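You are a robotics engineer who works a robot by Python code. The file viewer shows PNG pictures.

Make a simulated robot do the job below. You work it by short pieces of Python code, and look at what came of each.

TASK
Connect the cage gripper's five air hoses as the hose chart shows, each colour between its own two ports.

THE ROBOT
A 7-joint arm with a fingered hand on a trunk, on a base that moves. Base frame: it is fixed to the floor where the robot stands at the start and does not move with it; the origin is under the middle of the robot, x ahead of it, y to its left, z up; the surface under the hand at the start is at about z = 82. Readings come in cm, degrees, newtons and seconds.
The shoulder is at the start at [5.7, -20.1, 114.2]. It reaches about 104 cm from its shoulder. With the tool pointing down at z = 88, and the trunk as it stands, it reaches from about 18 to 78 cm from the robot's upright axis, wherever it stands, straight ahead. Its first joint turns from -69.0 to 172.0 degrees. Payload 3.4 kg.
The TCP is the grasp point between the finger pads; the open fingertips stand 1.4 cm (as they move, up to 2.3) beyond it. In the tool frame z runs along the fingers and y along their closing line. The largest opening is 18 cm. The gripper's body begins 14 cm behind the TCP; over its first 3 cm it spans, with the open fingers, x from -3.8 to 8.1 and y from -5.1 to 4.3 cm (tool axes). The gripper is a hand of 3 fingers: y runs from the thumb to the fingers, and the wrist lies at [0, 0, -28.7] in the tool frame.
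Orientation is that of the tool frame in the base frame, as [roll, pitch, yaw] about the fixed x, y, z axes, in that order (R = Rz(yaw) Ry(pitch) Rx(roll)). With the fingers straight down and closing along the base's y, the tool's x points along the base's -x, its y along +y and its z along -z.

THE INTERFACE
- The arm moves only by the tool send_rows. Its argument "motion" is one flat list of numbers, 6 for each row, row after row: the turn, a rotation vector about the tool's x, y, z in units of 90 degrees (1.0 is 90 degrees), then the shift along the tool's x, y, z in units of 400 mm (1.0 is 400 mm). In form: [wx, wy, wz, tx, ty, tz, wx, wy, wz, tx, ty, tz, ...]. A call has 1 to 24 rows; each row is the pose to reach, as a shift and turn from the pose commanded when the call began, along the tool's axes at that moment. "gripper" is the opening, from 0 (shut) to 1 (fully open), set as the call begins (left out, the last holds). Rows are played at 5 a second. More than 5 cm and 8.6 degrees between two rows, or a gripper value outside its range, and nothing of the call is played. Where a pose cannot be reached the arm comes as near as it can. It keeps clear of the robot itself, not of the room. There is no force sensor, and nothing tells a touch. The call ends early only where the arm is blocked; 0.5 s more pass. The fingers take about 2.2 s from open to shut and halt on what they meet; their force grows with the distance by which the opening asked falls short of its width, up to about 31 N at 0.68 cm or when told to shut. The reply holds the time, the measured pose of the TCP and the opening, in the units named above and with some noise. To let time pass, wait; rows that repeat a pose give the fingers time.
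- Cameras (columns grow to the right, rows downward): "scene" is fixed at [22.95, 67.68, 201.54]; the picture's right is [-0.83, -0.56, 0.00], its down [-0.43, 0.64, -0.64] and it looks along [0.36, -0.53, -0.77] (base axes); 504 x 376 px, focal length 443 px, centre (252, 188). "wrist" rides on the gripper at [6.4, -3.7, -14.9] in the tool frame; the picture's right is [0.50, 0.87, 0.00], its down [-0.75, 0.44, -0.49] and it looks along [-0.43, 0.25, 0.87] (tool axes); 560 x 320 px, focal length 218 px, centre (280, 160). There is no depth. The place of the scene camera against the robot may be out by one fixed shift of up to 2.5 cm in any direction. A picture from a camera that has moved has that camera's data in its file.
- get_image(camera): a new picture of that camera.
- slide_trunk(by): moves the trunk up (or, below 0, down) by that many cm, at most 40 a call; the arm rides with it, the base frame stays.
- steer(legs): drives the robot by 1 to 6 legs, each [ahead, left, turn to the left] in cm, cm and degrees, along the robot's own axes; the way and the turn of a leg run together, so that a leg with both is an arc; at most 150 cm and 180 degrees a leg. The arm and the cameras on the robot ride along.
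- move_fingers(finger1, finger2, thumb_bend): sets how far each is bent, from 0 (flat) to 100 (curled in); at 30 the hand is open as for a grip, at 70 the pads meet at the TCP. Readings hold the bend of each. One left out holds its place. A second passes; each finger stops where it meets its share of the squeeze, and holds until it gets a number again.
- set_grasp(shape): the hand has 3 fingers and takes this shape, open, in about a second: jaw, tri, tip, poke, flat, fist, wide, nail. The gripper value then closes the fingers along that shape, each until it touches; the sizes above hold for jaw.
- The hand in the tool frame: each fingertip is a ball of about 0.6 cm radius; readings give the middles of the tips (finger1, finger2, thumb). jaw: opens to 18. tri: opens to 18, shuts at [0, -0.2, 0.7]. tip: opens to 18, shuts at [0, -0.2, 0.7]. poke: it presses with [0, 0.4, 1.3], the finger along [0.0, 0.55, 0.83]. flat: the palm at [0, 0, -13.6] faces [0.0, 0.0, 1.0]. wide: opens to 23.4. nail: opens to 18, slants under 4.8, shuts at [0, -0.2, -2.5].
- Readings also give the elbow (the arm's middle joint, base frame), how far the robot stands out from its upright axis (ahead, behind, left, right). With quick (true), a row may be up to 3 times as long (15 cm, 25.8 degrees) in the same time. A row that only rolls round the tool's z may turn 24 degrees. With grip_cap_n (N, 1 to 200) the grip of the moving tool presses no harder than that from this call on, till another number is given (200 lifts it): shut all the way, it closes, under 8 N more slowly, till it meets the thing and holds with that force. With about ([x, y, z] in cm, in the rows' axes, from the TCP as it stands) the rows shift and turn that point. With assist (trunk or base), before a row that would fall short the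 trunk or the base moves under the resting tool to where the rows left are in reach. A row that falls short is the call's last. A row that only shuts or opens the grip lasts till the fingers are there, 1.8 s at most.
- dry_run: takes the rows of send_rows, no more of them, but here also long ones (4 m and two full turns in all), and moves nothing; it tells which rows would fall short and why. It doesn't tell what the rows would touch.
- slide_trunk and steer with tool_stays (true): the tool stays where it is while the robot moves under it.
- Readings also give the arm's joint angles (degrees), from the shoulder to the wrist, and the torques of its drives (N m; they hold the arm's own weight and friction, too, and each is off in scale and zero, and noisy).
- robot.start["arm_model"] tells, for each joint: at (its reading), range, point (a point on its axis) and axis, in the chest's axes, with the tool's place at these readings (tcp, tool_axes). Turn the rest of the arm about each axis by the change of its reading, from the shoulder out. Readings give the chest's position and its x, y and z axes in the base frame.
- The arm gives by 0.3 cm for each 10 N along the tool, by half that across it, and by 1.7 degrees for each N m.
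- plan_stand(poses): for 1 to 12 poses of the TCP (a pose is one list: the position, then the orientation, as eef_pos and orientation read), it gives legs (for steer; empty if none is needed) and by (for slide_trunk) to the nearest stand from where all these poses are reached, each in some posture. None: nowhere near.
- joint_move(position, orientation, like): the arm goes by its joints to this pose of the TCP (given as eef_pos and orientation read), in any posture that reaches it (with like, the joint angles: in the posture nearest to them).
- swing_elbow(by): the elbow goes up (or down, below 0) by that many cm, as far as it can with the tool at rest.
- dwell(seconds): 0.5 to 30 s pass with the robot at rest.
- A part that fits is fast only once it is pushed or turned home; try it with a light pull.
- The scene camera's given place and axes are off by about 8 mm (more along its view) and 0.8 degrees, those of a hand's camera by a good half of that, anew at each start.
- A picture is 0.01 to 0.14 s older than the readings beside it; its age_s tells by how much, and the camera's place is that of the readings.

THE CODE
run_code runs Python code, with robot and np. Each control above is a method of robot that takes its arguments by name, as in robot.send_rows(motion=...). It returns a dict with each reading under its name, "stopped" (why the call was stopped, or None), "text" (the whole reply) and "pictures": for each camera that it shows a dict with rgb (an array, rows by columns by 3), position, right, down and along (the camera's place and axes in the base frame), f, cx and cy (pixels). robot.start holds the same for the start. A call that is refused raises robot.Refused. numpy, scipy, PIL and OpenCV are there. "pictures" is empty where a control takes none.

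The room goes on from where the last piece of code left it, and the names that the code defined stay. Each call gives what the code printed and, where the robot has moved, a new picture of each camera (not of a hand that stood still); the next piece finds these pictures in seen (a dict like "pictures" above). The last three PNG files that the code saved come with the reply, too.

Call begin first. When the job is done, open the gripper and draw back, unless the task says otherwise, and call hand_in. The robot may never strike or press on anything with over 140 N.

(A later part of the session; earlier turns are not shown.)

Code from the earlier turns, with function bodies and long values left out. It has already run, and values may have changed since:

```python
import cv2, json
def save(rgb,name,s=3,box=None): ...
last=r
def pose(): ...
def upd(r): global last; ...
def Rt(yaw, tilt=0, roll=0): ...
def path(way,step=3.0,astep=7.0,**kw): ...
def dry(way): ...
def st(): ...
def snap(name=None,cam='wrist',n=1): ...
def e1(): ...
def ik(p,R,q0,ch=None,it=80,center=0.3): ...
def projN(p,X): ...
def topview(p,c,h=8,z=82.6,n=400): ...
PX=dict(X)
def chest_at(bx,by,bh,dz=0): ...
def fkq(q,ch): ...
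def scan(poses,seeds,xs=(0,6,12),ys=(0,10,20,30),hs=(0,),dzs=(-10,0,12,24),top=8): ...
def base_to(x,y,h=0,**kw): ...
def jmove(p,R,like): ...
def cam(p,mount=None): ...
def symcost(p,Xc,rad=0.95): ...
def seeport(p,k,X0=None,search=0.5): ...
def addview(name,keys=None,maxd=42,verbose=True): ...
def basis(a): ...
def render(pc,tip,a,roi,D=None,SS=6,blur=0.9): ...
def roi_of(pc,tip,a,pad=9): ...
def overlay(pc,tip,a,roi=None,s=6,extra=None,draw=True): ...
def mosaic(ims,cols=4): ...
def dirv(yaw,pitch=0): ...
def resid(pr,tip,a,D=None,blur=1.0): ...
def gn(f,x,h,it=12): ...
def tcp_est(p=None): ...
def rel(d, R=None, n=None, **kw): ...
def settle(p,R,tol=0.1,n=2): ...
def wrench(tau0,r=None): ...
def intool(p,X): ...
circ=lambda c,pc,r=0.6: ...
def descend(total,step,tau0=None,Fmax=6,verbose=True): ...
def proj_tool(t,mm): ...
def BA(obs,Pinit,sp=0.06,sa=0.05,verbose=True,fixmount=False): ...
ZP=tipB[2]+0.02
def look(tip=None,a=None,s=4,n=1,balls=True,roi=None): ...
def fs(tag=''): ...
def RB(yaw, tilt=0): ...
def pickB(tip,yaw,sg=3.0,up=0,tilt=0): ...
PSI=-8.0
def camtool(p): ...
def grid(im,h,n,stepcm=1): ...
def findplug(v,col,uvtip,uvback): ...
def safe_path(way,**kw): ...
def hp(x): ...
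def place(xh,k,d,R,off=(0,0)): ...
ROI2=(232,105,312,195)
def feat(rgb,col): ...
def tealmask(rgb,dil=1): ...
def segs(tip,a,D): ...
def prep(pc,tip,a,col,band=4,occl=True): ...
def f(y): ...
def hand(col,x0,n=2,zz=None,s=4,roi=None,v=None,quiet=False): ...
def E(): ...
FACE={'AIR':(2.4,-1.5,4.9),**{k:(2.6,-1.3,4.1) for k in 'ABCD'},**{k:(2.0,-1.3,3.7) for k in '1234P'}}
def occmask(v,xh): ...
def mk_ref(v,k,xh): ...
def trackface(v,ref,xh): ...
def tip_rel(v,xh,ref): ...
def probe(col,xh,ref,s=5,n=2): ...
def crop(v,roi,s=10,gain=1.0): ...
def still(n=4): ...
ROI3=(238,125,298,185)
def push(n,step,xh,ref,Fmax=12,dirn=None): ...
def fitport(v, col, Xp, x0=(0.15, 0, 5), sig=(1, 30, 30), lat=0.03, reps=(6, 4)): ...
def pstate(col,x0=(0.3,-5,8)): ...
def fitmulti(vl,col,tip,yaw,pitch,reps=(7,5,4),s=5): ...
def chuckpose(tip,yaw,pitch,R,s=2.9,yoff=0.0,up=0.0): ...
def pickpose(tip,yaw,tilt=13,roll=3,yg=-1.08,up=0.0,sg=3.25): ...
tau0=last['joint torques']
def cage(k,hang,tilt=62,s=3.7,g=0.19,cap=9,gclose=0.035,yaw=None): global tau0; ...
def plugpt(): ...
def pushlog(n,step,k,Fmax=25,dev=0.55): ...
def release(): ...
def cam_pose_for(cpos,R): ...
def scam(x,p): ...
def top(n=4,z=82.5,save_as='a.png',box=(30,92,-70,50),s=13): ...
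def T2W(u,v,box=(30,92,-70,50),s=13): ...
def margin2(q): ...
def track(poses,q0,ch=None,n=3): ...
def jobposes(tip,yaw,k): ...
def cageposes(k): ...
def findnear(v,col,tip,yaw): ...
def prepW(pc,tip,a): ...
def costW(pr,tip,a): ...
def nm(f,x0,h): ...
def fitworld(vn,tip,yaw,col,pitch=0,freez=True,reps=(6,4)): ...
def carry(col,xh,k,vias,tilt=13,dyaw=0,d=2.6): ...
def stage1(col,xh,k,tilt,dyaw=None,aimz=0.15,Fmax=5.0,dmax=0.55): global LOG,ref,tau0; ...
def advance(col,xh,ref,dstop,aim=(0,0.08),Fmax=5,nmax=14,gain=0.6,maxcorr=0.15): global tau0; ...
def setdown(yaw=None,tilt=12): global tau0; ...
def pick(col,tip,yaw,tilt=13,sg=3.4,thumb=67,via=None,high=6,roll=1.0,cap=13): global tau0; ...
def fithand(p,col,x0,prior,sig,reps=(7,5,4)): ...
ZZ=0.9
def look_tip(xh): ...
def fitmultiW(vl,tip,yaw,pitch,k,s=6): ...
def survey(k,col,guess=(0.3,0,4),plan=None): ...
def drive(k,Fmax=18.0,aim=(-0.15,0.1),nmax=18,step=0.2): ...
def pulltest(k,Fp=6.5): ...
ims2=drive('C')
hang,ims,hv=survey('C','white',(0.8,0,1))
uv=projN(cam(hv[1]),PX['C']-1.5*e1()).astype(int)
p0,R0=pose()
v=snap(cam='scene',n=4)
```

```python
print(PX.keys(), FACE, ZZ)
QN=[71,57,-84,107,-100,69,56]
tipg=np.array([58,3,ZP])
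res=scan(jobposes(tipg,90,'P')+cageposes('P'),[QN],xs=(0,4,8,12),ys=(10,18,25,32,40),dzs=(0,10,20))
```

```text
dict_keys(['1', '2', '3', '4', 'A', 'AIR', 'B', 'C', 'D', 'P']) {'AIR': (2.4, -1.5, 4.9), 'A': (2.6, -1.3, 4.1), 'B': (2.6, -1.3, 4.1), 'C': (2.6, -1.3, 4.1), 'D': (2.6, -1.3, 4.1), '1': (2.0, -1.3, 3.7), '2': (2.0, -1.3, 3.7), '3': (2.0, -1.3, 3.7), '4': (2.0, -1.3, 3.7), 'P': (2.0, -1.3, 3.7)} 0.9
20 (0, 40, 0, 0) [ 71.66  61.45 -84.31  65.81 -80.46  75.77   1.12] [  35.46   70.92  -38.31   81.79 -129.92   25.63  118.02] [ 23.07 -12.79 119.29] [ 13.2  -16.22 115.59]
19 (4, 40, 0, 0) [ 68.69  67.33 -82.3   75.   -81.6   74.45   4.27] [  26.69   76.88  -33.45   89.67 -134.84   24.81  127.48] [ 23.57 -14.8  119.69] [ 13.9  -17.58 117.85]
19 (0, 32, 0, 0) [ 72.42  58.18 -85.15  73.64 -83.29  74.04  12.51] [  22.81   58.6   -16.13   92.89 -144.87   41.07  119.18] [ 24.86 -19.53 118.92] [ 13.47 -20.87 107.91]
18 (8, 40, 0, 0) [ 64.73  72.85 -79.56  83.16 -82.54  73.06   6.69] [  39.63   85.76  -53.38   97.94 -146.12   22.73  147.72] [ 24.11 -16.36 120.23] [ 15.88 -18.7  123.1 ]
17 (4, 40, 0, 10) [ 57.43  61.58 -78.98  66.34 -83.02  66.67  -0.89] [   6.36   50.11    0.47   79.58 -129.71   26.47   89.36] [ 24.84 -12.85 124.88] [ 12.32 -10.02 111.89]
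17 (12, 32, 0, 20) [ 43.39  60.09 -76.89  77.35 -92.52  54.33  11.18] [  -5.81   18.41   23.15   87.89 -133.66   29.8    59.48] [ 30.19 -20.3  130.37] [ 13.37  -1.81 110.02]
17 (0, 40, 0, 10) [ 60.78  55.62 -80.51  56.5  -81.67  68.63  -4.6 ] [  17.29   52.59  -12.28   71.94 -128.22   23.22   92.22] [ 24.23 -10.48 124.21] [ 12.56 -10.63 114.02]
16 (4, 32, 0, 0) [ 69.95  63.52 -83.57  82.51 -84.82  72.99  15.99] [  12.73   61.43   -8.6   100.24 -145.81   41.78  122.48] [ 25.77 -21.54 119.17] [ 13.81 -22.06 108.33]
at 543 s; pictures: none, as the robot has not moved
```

```python
safe_path([(np.array([55,-15,110.]),Rt(10,10))],step=3)
base_to(4,33);st()
p,R=pickpose(tipg,90,13,1)
qq,e=ik(p+[0,0,18],R,[70,63,-83,82,-85,73,16]);print(qq,e)
print(dry([(p+[0,0,18],R),(p+[0,0,9],R)]))
safe_path([(p+[0,0,18],R),(p+[0,0,9],R)],step=2.5);st()
v=snap(n=3);tip,yaw,im=findnear(v,'blue',tipg,90)
save(im,'a.png',1.5)
```

```text
pos [55.29, -5.2, 110.56] ori [-179.1, 9.6, -169.7] w 3.52 q [66.0, 69.6, -38.2, 95.3, -98.6, 108.3, 99.1] base [4.02, 33.41, -0.1] trunk [-37.0, 17.2]
[ 90.98  68.85 -88.28  83.24 -76.19  88.63  14.29] 3.5348760178691805e-14
every row is in reach
fingertips at the last pose, as now bent (base frame): [[55.9, -3.6, 91.0], [55.9, 0.3, 92.0], [59.4, -1.6, 91.4]]
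pos [57.02, -0.38, 92.56] ori [179.1, 13.2, -90.3] w 3.52 q [55.0, 62.5, -48.6, 85.1, -93.8, 93.5, 16.8] base [4.56, 33.63, -0.1] trunk [-37.0, 17.2]
plug [58.11  3.59 82.7  92.18  0.43] score 0.23 from guess [ 0.11  0.59 -0.  ]
at 552 s; pictures: scene, wrist, a.png
```

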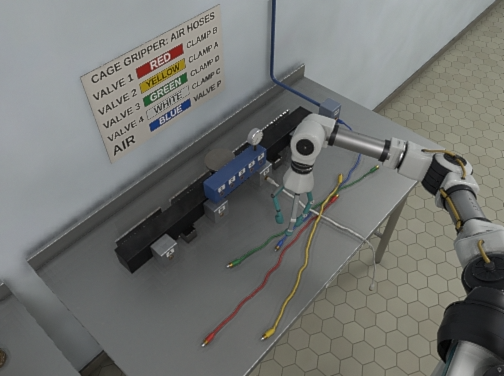

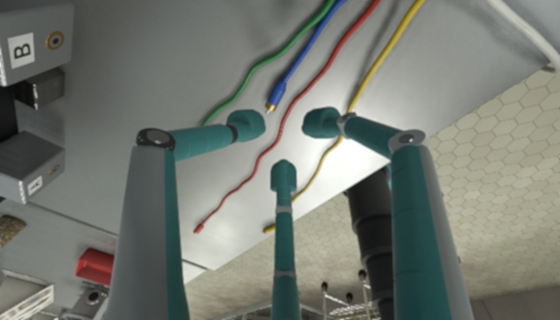

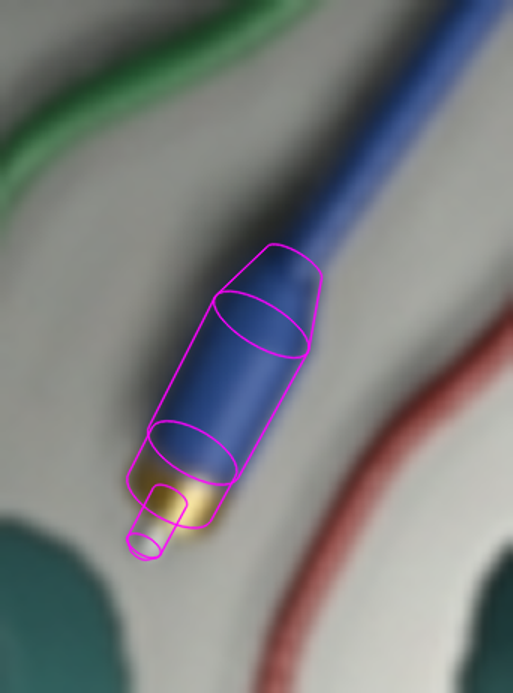

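```python
xh=pick('blue',tip,yaw,high=3,sg=3.45)
```

```text
refit [58.31  3.45 82.69 89.67  0.46] res 0.075 moved [ 0.19 -0.14 -0.  ]
touch z 83.5 nominal 83.64 F [-1.  -0.4  3.9] plug in tool [-0.03 -1.06  0.82]
 [57.5, -0.29, 83.64] [70.0, 69.0, 66.0] [[0.67, 0.5, 0.73], [-0.66, 0.37, 0.79], [0.08, -1.53, 0.84]] 0.67 F [ 1.83 -0.05  5.12]
 [57.23, -0.06, 83.93] [69.0, 69.0, 67.0] [[0.57, 0.78, 0.88], [-0.64, 0.61, 0.77], [0.0, -1.64, 0.98]] 0.81 F [ 0.32  0.91 -1.65]
 [57.41, -0.23, 85.69] [69.0, 69.0, 67.0] [[0.57, 0.78, 0.88], [-0.56, 0.49, 0.82], [0.04, -1.47, 0.92]] 0.8 F [ 1.43  1.15 -1.7 ]
hand [-0.23  1.05  3.49 -9.79 14.01  8.96] res 0.082 | world tip [58.1   3.55 84.62] yaw 80.0 pitch -0.9
still [0.004, 0.004]
at 570 s; pictures: scene, wrist, a.png
```

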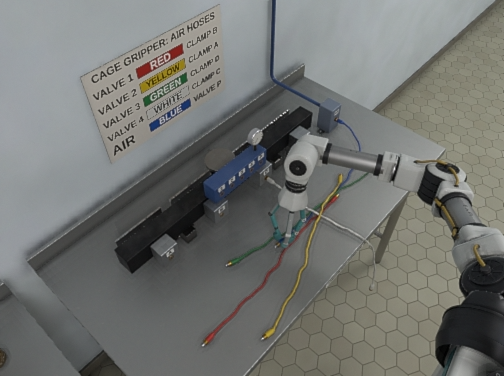

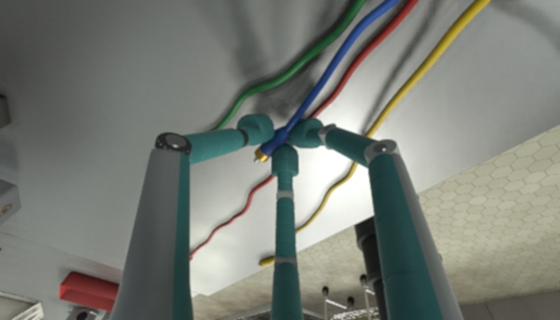

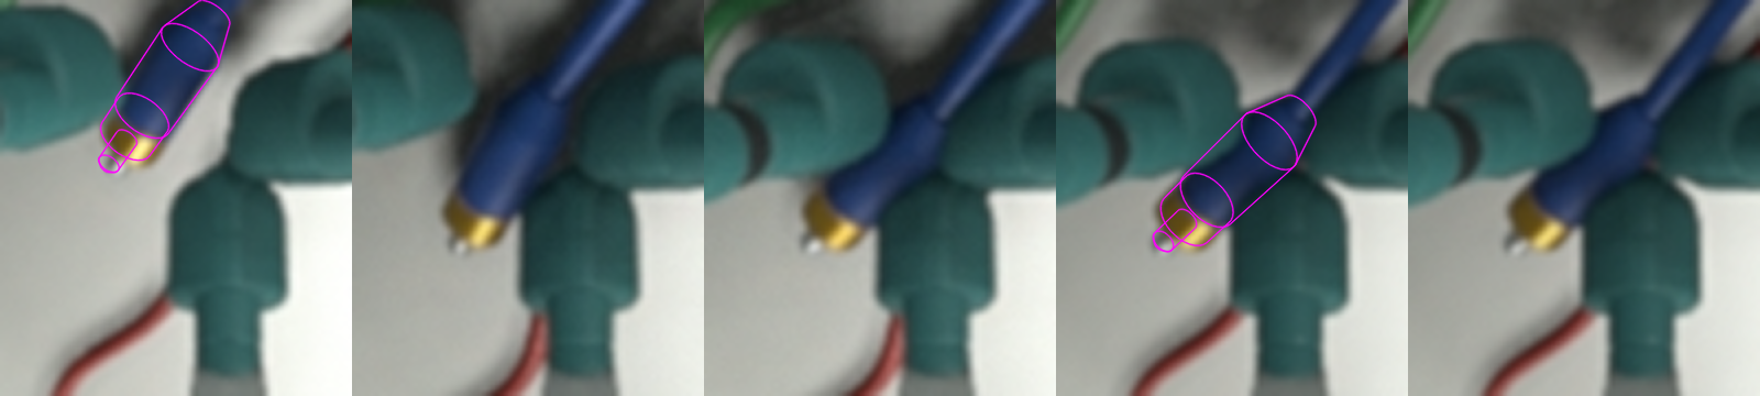

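```python
ZZ=1.0
p0,R0=pose()
for w in [(p0+[0,0,2.5],R0),(np.array([59,-3,91.]),Rt(70,13)),(np.array([61,-7,94.]),Rt(42,13))]:
    path([w],step=1.0,astep=4);fs()
    if last['grip_width']<0.55: break
xh,im,v=hand('blue',xh,s=6);save(im,'b.png',1);top()
```

```text
[57.23, -0.26, 88.36] [69.0, 69.0, 67.0] [[0.57, 0.78, 0.88], [-0.56, 0.49, 0.82], [0.04, -1.47, 0.92]] 0.8 F [-1.23 -0.33 -0.66]
 [58.99, -2.93, 90.79] [69.0, 69.0, 67.0] [[0.57, 0.78, 0.88], [-0.67, 0.48, 0.81], [0.04, -1.47, 0.92]] 0.8 F [-0.45  1.33 -0.08]
 [61.14, -6.99, 94.17] [69.0, 69.0, 67.0] [[0.57, 0.78, 0.88], [-0.67, 0.48, 0.81], [0.04, -1.47, 0.92]] 0.8 F [-0.78  1.05  0.01]
hand [ -0.29   1.     3.46 -10.85   8.7    5.38] res 0.070 | world tip [64.44 -5.18 93.44] yaw 30.9 pitch 4.4
at 576 s; pictures: scene, wrist, b.png, a.png
```

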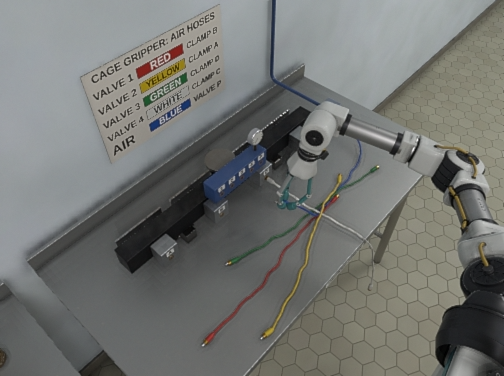

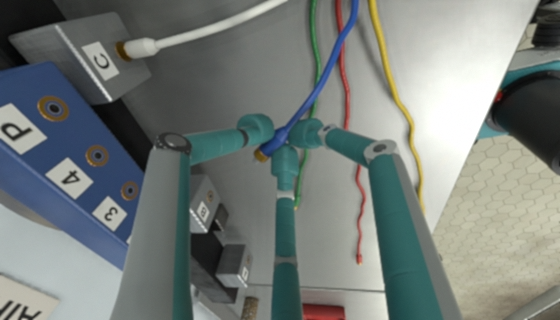

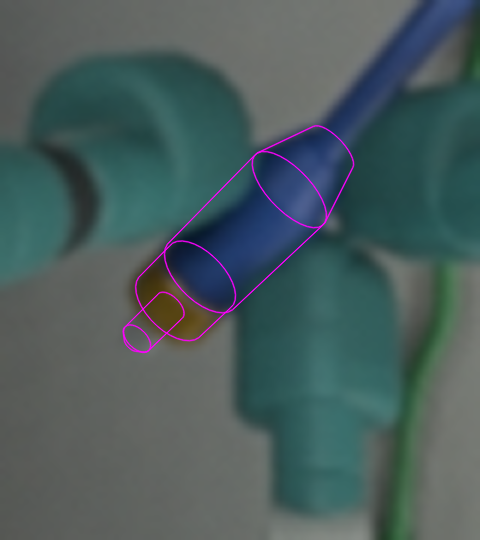

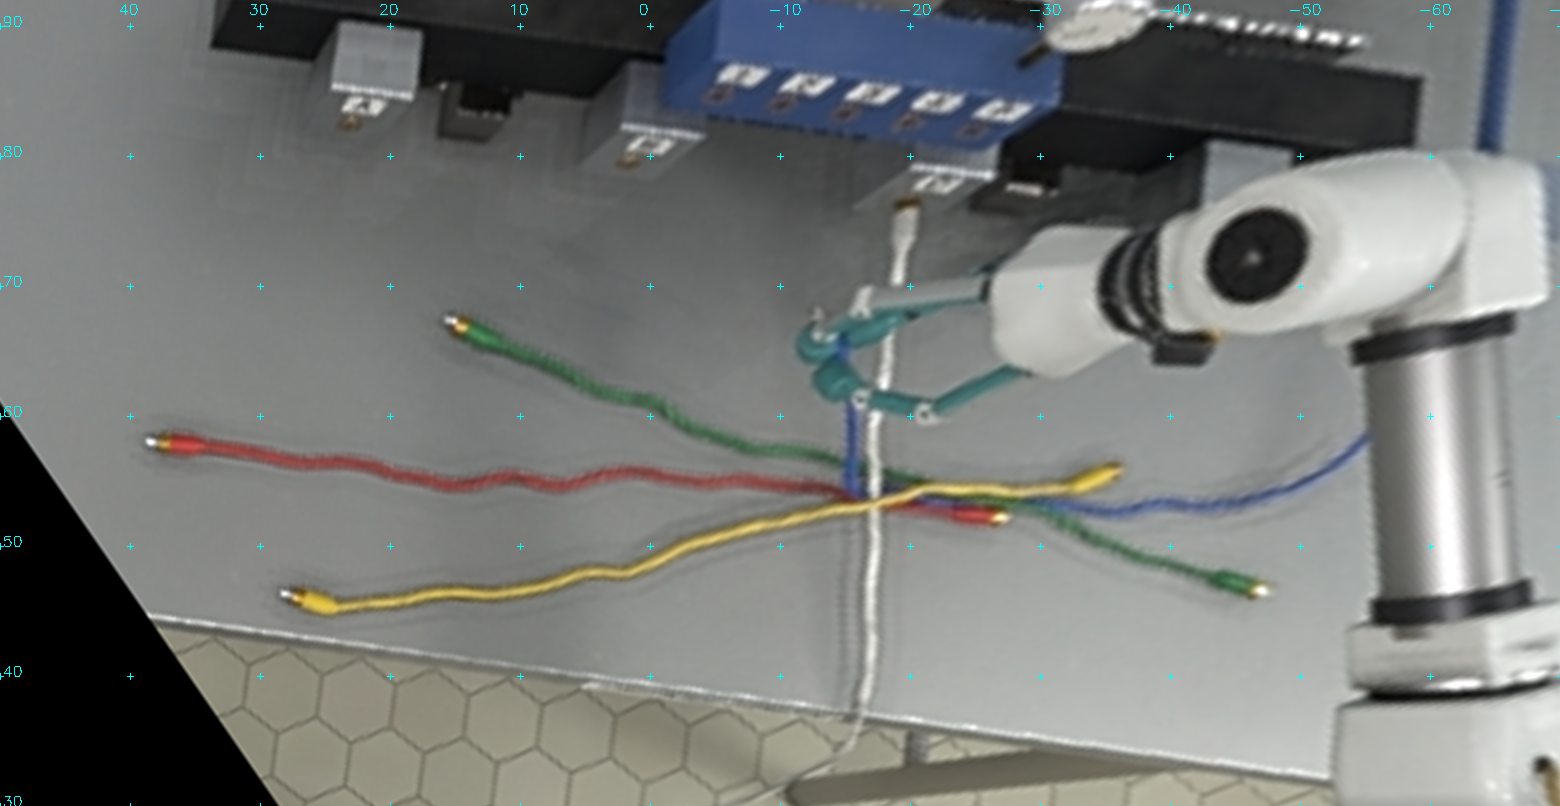

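```python
R=Rt(PSI+9,11);p,_=place(xh,'P',5.6,R)
print(p,dry([(np.array([64,-11,96.]),Rt(18,12)),(p,R),place(xh,'P',-0.5,R)]))
for w in [(np.array([64,-11,96.]),Rt(18,12)),(p,R)]:
    path([w],step=0.8,astep=4);fs()
    if last['grip_width']<0.55: break
xh,im,v=hand('blue',xh,s=6);save(im,'b.png',1);print(seeport(v,'P',search=0.6),PX['P']);top()
```

```text
[ 66.44 -13.2   96.29] every row is in reach
fingertips at the last pose, as now bent (base frame): [[71.9, -13.4, 95.2], [73.1, -13.6, 95.6], [72.5, -15.6, 95.3]]
 [63.78, -10.88, 95.78] [69.0, 69.0, 67.0] [[0.57, 0.78, 0.88], [-0.67, 0.48, 0.81], [0.04, -1.47, 0.92]] 0.8 F [-0.66  0.28 -0.06]
 [66.57, -13.27, 96.29] [69.0, 69.0, 67.0] [[0.57, 0.78, 0.88], [-0.67, 0.48, 0.81], [0.04, -1.47, 0.92]] 0.8 F [-2.05 -1.02 -1.56]
hand [ -0.31   1.     3.41 -12.77  -2.04  13.7 ] res 0.064 | world tip [ 69.99 -14.27  96.  ] yaw -12.0 pitch 12.6
{'uv': array([224.39, 192.88]), 'X': array([ 75.58, -14.9 ,  95.41]), 'cost': np.float64(0.10512707322054612), 'teal': np.float64(0.0), 'dark': np.float64(0.4571887120094637), 'dist': np.float64(23.4729830958507), 'off': array([-0.04, -0.04])} [ 75.59 -14.86  95.44]
at 580 s; pictures: scene, wrist, b.png, a.png
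```

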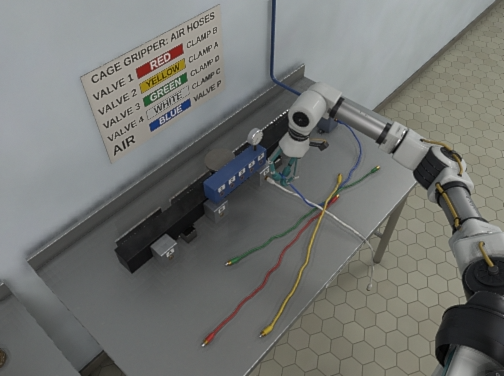

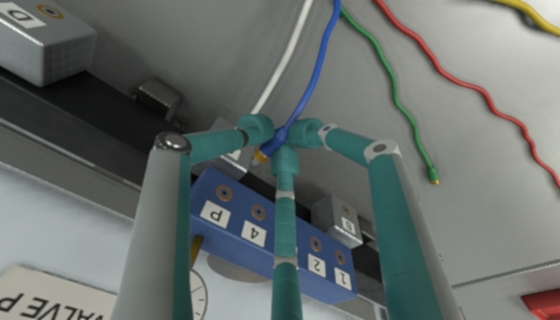

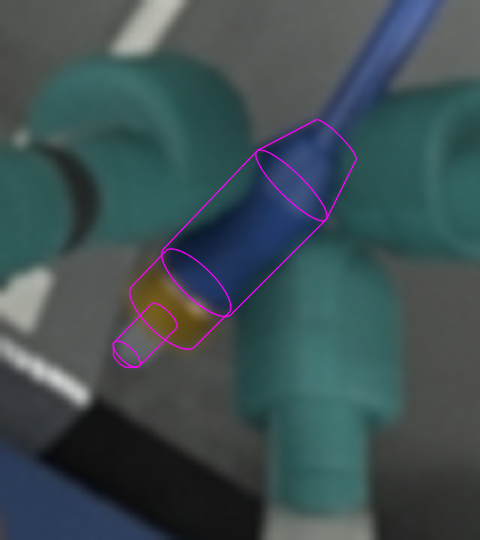

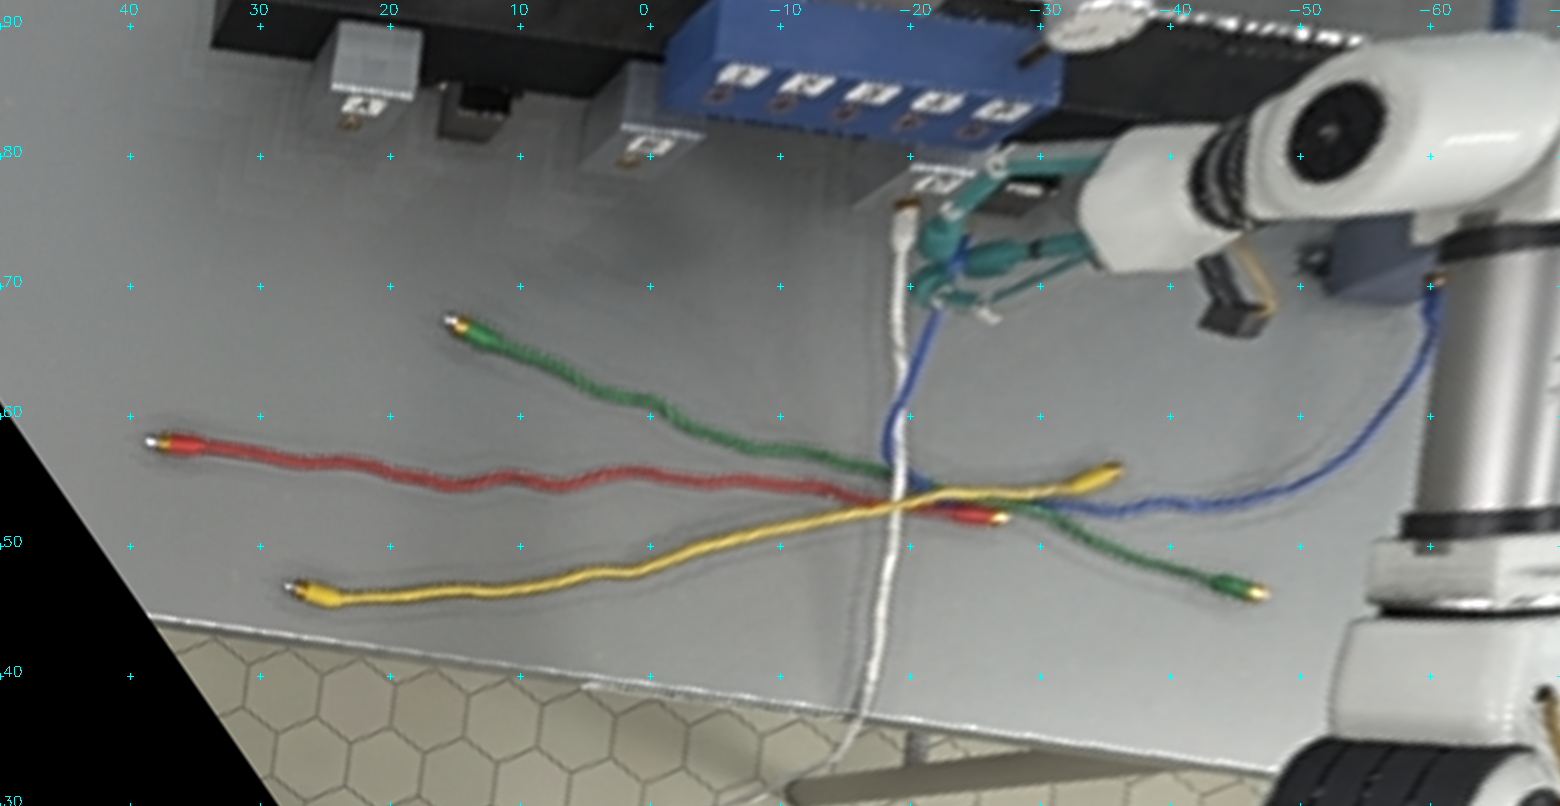

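```python
k='P';col='blue'
R=Rt(PSI+11,11);p,R=place(xh,k,2.4,R,off=(0,0));safe_path([(p,R)],step=0.6,astep=3)
xh,im,v=hand(col,xh,s=7);fs()
LOG=[];ref=mk_ref(v,k,xh)
d,w,q=tip_rel(v,xh,ref);print(d,w,q)
save(im,'a.png',1)
```

```text
hand [ -0.3    1.     3.41 -13.22  -4.48  12.89] res 0.072 | world tip [ 73.04 -14.61  95.69] yaw -11.1 pitch 15.0
 [69.67, -13.66, 95.76] [69.0, 69.0, 67.0] [[0.57, 0.78, 0.88], [-0.67, 0.48, 0.81], [0.04, -1.47, 0.92]] 0.8 F [-3.98 -1.89 -1.92]
[-2.6  -0.17  0.25] [ 0.96 -0.05  0.26] 1.2799681554336348e-07
at 582 s; pictures: scene, wrist, a.png
```

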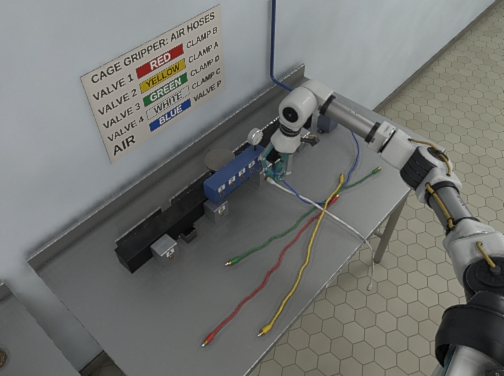

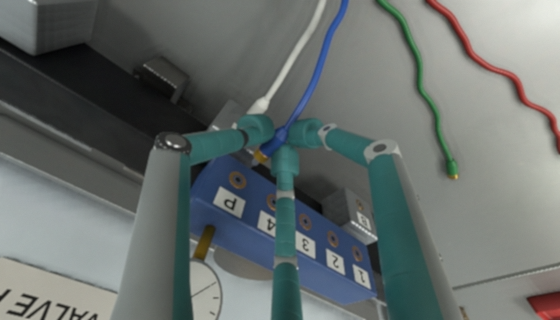

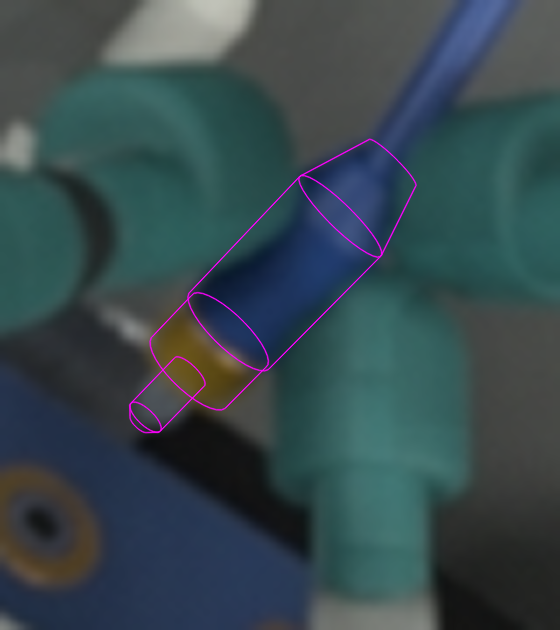

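```python
def advance2(col,xh,ref,dstop,aim=(0,0.05),Fmax=4,nmax=14,gain=0.7,maxcorr=0.2):
    global tau0
    ims=[];taus=[];aim=np.array(aim)
    for i in range(nmax):
        v=snap(n=2)
        if i==0 or d[0]<-0.7: xh,_,_=hand(col,xh,v=v,quiet=True)
        d,w,q=tip_rel(v,xh,ref)
        if d[0]<-0.35: taus.append(last['joint torques']);tau0=np.mean(taus[-4:],0)
        F=E()@wrench(tau0)
        print('tip',d,'pitch %.1f'%np.degrees(np.arcsin(w[2])),'q %.2f'%q,'F',F.round(1),np.array(last['fingertips']).ravel())
        ims.append(crop(v,ROI3,7,1.6));LOG.append(v)
        if F[0]<-Fmax or d[0]>=dstop: break
        s=0.4 if d[0]<-1.2 else 0.2
        if -0.6<d[0]<-0.25 and np.abs(d[1:]-aim).max()>0.13: s=0.03
        c=np.clip(-gain*(d[1:]-aim),-maxcorr,maxcorr);c[np.abs(d[1:]-aim)<0.04]=0
        if d[0]>-0.05: c*=0.5
        rel(E().T@np.r_[s,c])
    return xh,ims
rel(0.4*e1());tau0=last['joint torques']
xh,ims=advance2(col,xh,ref,0.12,aim=(0,0.05),nmax=18,Fmax=3.5)
save(mosaic(ims[-8:]),'a.png',1)
```

```text
tip [-2.27 -0.26  0.54] pitch 21.4 q 0.09 F [0. 0. 0.] [ 0.57  0.78  0.88 -0.67  0.48  0.81  0.04 -1.47  0.92]
tip [-1.97 -0.12  0.66] pitch 26.5 q 0.16 F [ 0.  -0.3 -0.1] [ 0.57  0.78  0.88 -0.67  0.48  0.81  0.04 -1.47  0.92]
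tip [-1.59 -0.13  0.63] pitch 27.8 q 0.20 F [ 0.1 -0.  -0.3] [ 0.57  0.78  0.88 -0.67  0.48  0.81  0.04 -1.47  0.92]
tip [-1.05  0.12  0.11] pitch 24.9 q 0.24 F [ 0.1 -0.1 -0.3] [ 0.57  0.78  0.88 -0.67  0.48  0.81  0.04 -1.47  0.92]
tip [-0.74  0.06 -0.18] pitch 19.5 q 0.24 F [-0.1 -0.1 -0.2] [ 0.57  0.78  0.88 -0.67  0.48  0.81  0.04 -1.47  0.92]
tip [-0.52  0.11 -0.41] pitch 14.7 q 0.25 F [-0.1 -0.5 -0. ] [ 0.57  0.78  0.88 -0.67  0.48  0.81  0.04 -1.47  0.92]
tip [-0.37  0.02 -0.22] pitch 14.7 q 0.26 F [-0.2 -0.1  0.1] [ 0.57  0.78  0.88 -0.67  0.48  0.81  0.04 -1.47  0.92]
tip [-0.54 -0.01  0.06] pitch 14.7 q 0.25 F [ 0.7 -0.2 -0.3] [ 0.57  0.78  0.88 -0.67  0.48  0.81  0.04 -1.47  0.92]
tip [-0.34 -0.02  0.03] pitch 14.7 q 0.26 F [-0.4  0.1  0.4] [ 0.57  0.78  0.88 -0.67  0.48  0.81  0.04 -1.47  0.92]
tip [-0.23 -0.13  0.07] pitch 14.6 q 0.26 F [-0.9  0.  -0.2] [ 0.57  0.78  0.88 -0.64  0.47  0.84  0.04 -1.47  0.92]
tip [ 0.29  0.11 -0.06] pitch 14.7 q 0.30 F [-1.4  0.  -0.3] [ 0.61  0.53  0.96 -0.46  0.28  0.67 -0.02 -1.71  0.82]
at 590 s; pictures: scene, wrist, a.png
```

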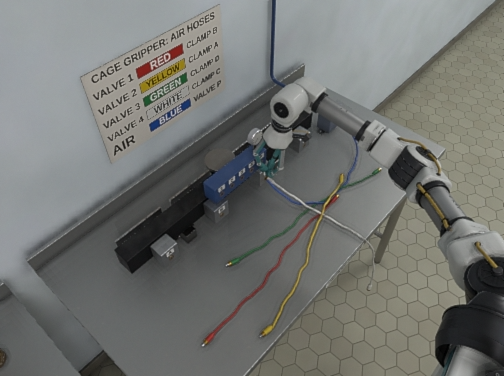

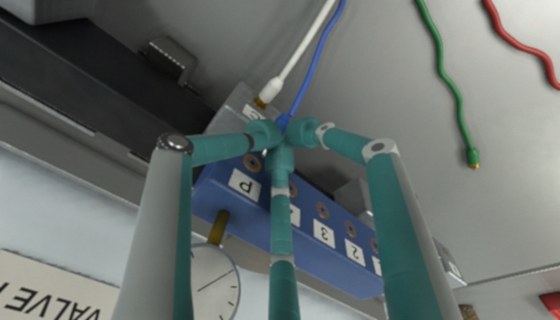

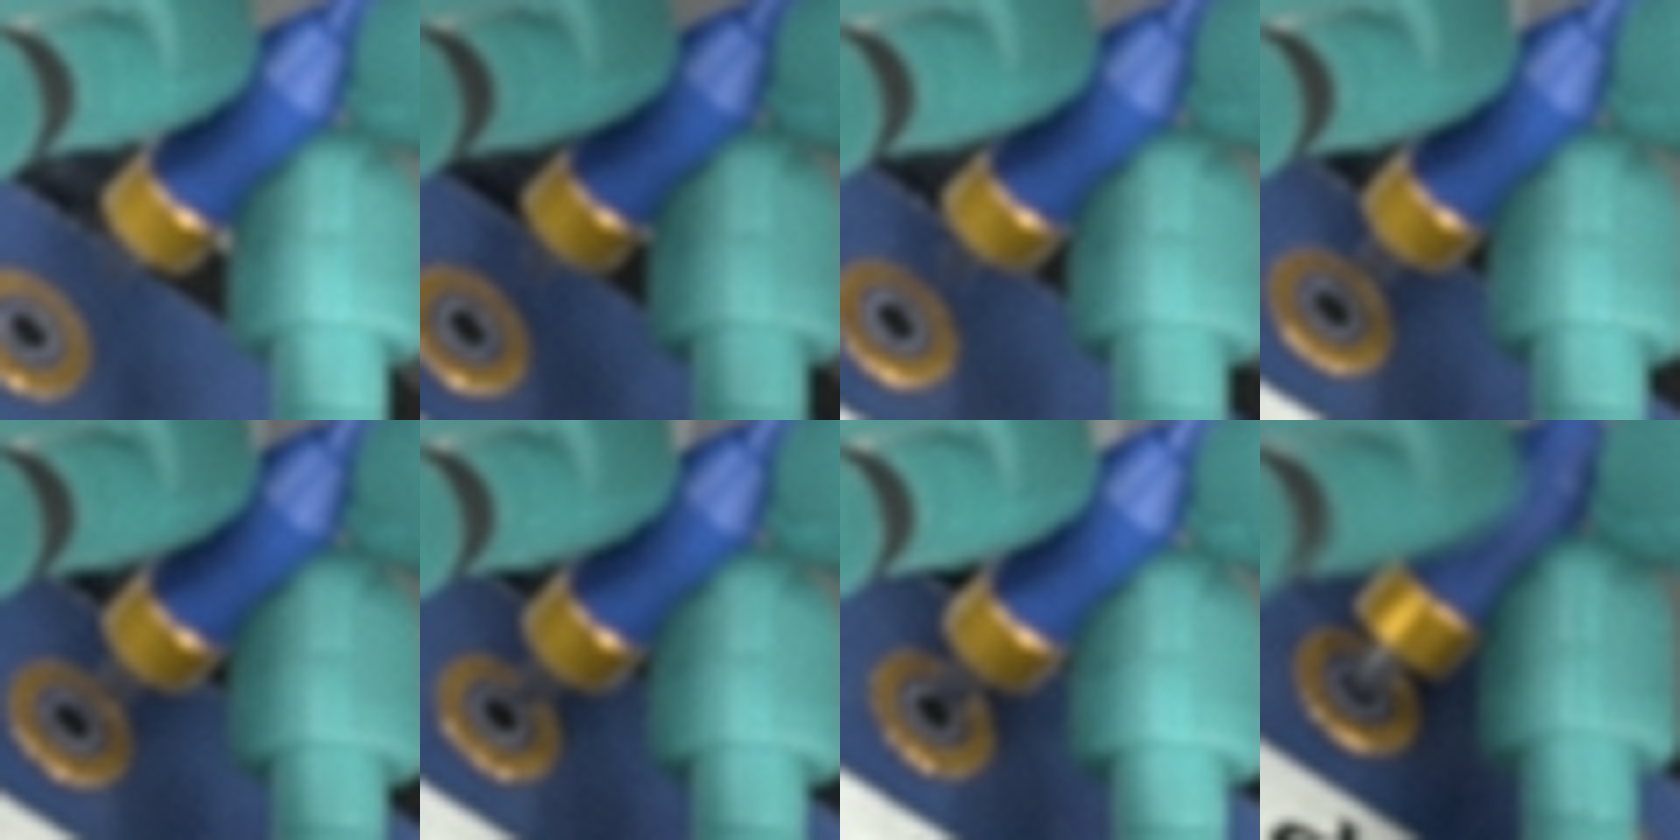

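```python
v=snap(n=4);upd(robot.dwell(seconds=0.5));fs()
save(mosaic([crop(LOG[-2],ROI2,8,1.5),crop(LOG[-1],ROI2,8,1.5),crop(v,ROI2,8,1.5)],3),'a.png',1)
sc=snap(cam='scene',n=4);save(np.clip(sc['rgb'][120:220,220:340]*1.3,0,255).astype(np.uint8),'b.png',9)
```

```text
[72.24, -13.94, 95.7] [69.0, 71.0, 67.0] [[0.68, 0.44, 0.82], [-0.49, -0.45, 0.69], [-0.03, -1.36, 0.69]] 0.4 F [ 0.32 -0.03  0.32]
at 593 s; pictures: scene, wrist, a.png, b.png
```

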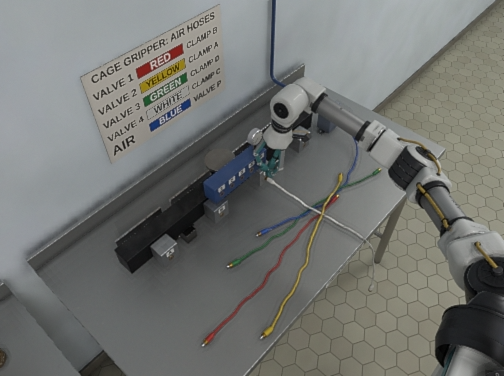

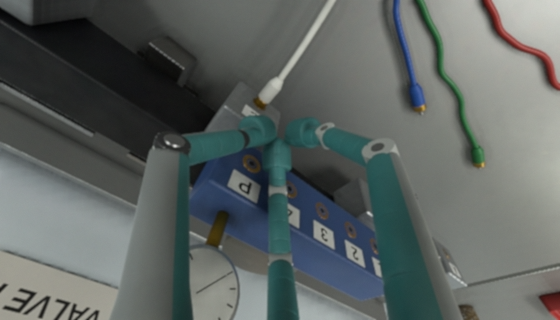

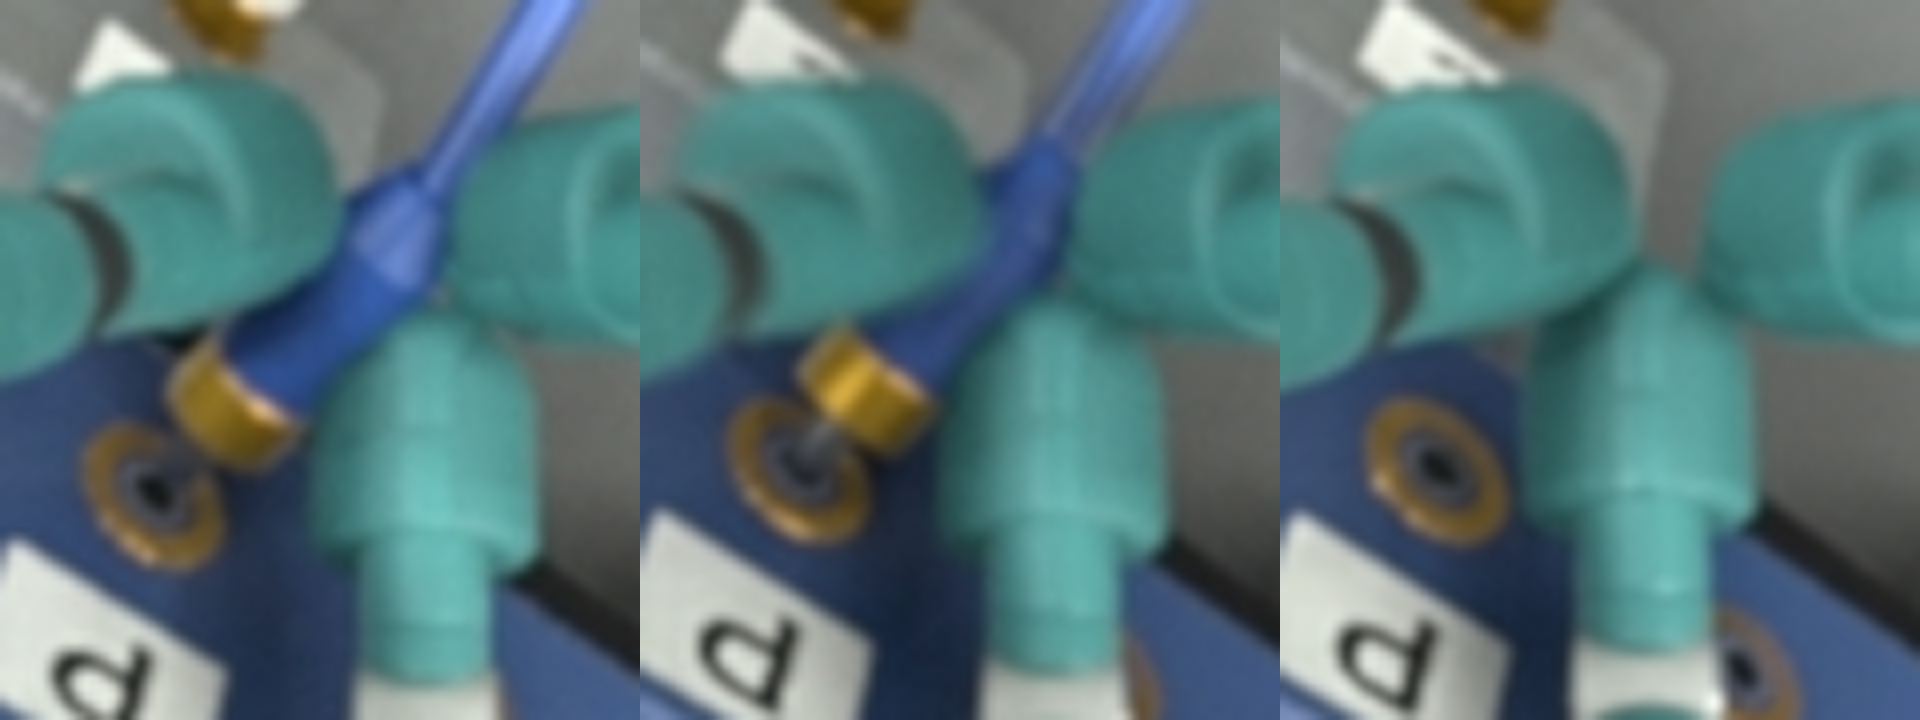

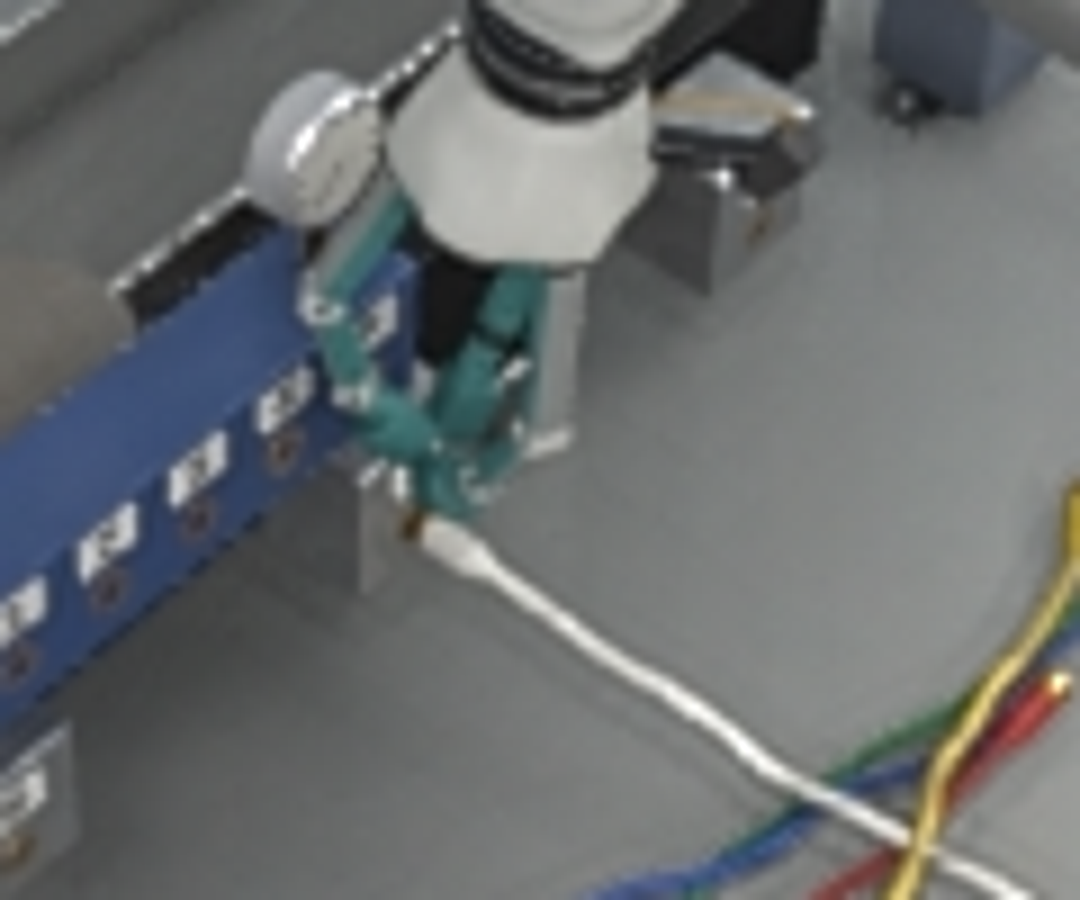

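```python
rel(E().T@np.array([-4,0,1.5]),step=0.8)
safe_path([(np.array([60,-8,100.]),Rt(PSI,0))],step=2)
print(D if 'D' in globals() else None)
ims=[];sims=[]
upd(robot.set_grasp(shape='nail'))
for g in [0.3,0.2,0.13,0.08,0.04,0.0]:
    upd(robot.send_rows(motion=[0]*18,gripper=g,grip_cap_n=6));upd(robot.dwell(seconds=0.5));print(g,last['bend'],last['fingertips'],last['grip_width'])
    v=snap();ims.append(np.clip(v['rgb'],0,255).astype(np.uint8))
    sc=snap(cam='scene',n=3);sims.append(cv2.resize(np.clip(sc['rgb'][120:230,240:340]*1.3,0,255).astype(np.uint8),None,fx=5,fy=5,interpolation=cv2.INTER_CUBIC))
save(mosaic(ims,3),'a.png',1);save(mosaic(sims,3),'b.png',1)
```

```text
None
0.3 [61.0, 61.0, 48.0] [[2.86, 1.71, -1.6], [-2.95, 1.68, -1.67], [-0.07, -3.27, -1.62]] 5.42
0.2 [67.0, 67.0, 48.0] [[2.1, 1.22, -2.5], [-2.0, 1.26, -2.44], [-0.06, -2.43, -2.41]] 3.5
0.13 [70.0, 70.0, 48.0] [[1.65, 0.9, -2.52], [-1.48, 0.9, -2.48], [-0.01, -1.79, -2.41]] 2.3
0.08 [72.0, 72.0, 48.0] [[1.05, 0.76, -2.45], [-1.21, 0.69, -2.5], [0.08, -1.27, -2.38]] 1.34
0.04 [73.0, 73.0, 48.0] [[0.94, 0.54, -2.49], [-0.8, 0.52, -2.5], [0.05, -1.11, -2.47]] 0.71
0.0 [75.0, 75.0, 50.0] [[0.44, 0.28, -2.48], [-0.39, 0.28, -2.44], [0.08, -0.46, -2.45]] 0.0
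at 608 s; pictures: scene, wrist, a.png, b.png
```

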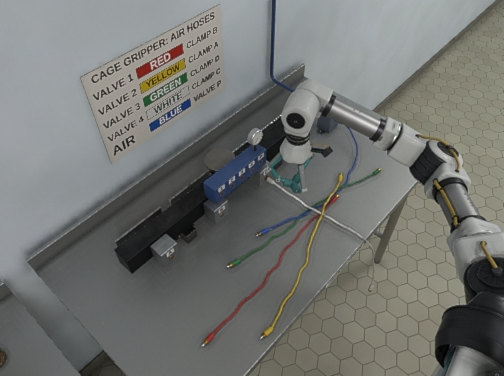

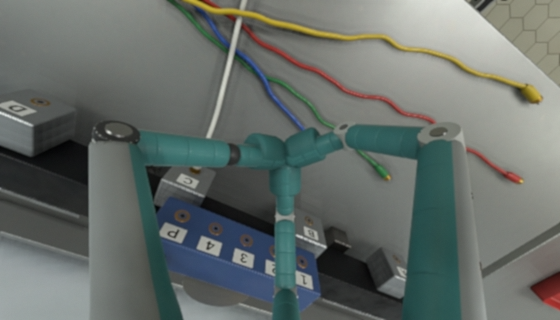

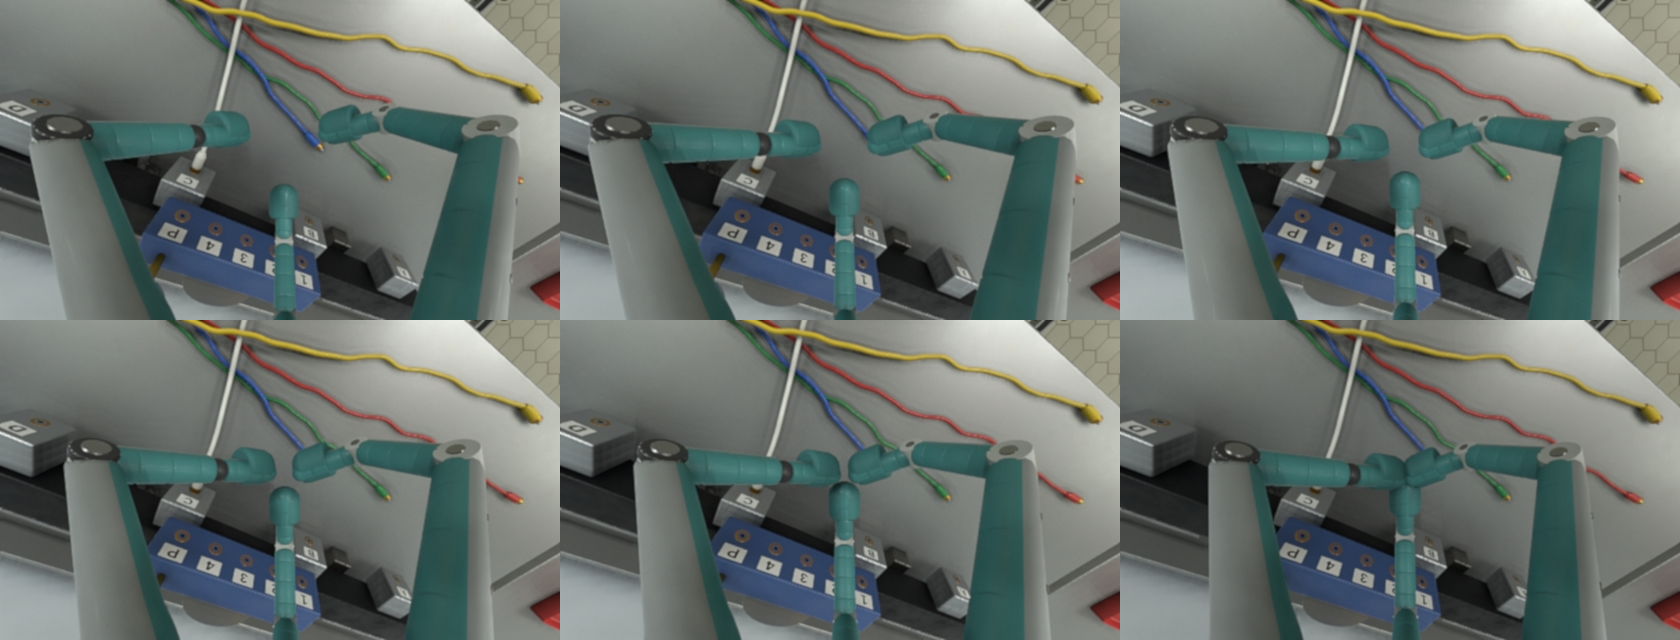

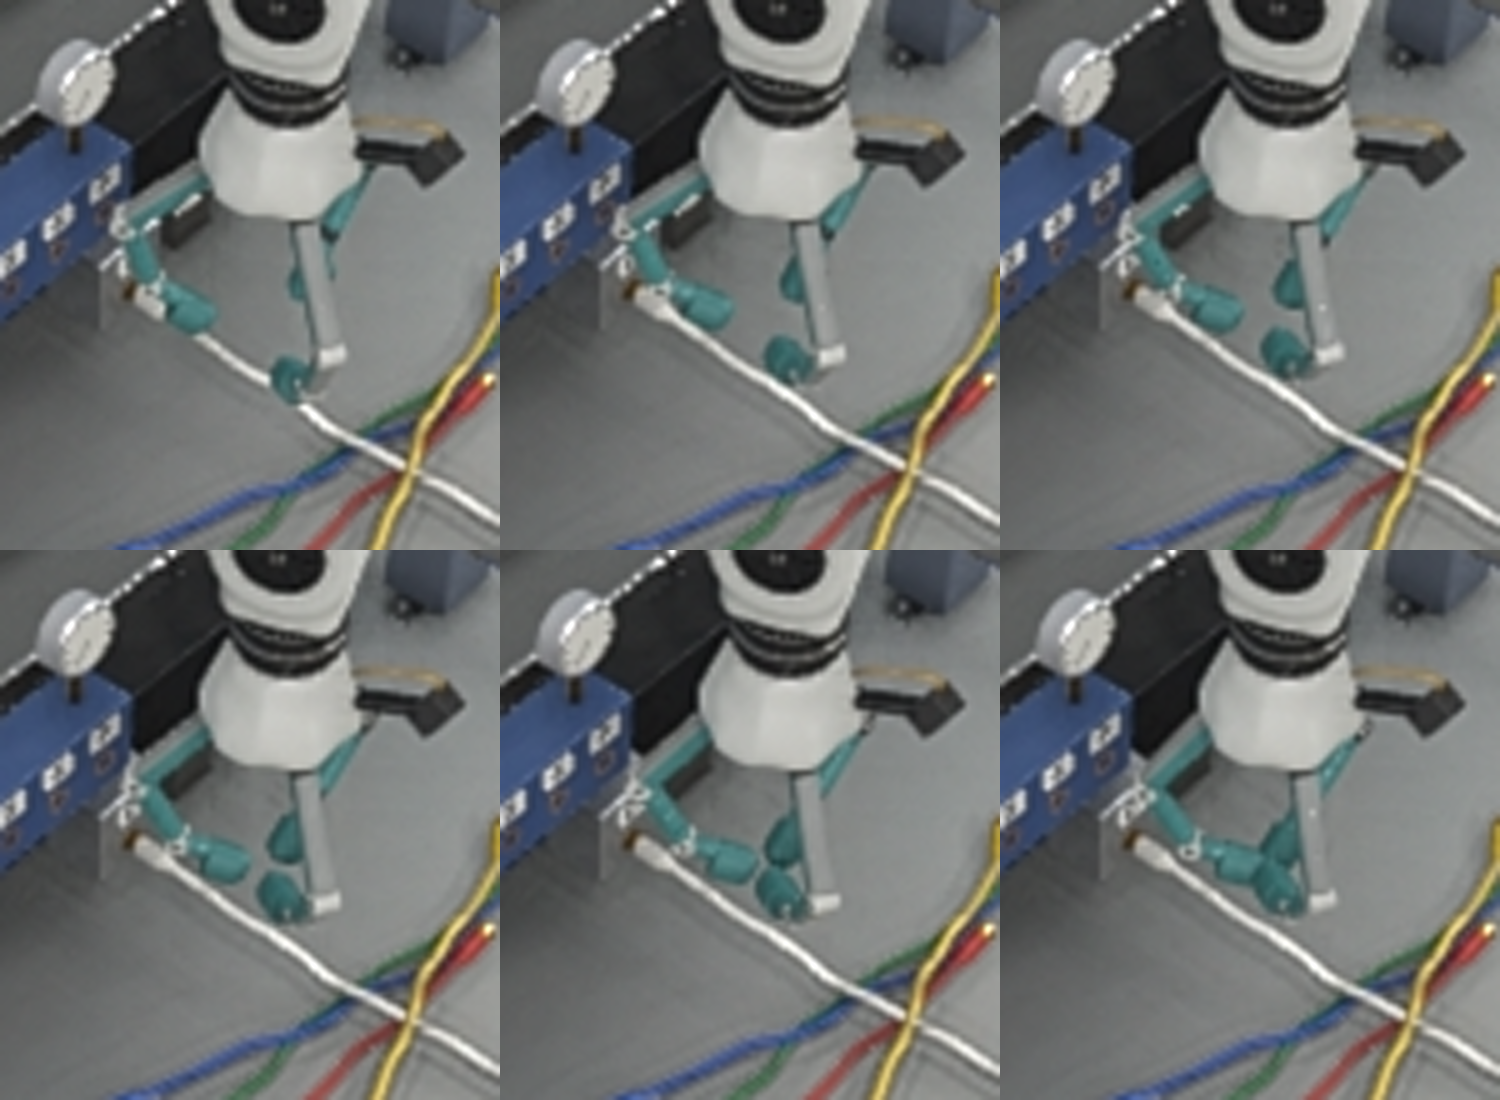

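```python
safe_path([(np.array([58,-8,104.]),Rt(PSI+20,5))],step=2)
upd(robot.set_grasp(shape='jaw'));upd(robot.send_rows(motion=[0]*12,gripper=0.3,grip_cap_n=10))
safe_path([(np.array([55,-25,110.]),Rt(PSI+20,5))],step=3)
top()
```

```text
at 615 s; pictures: scene, wrist, a.png
```

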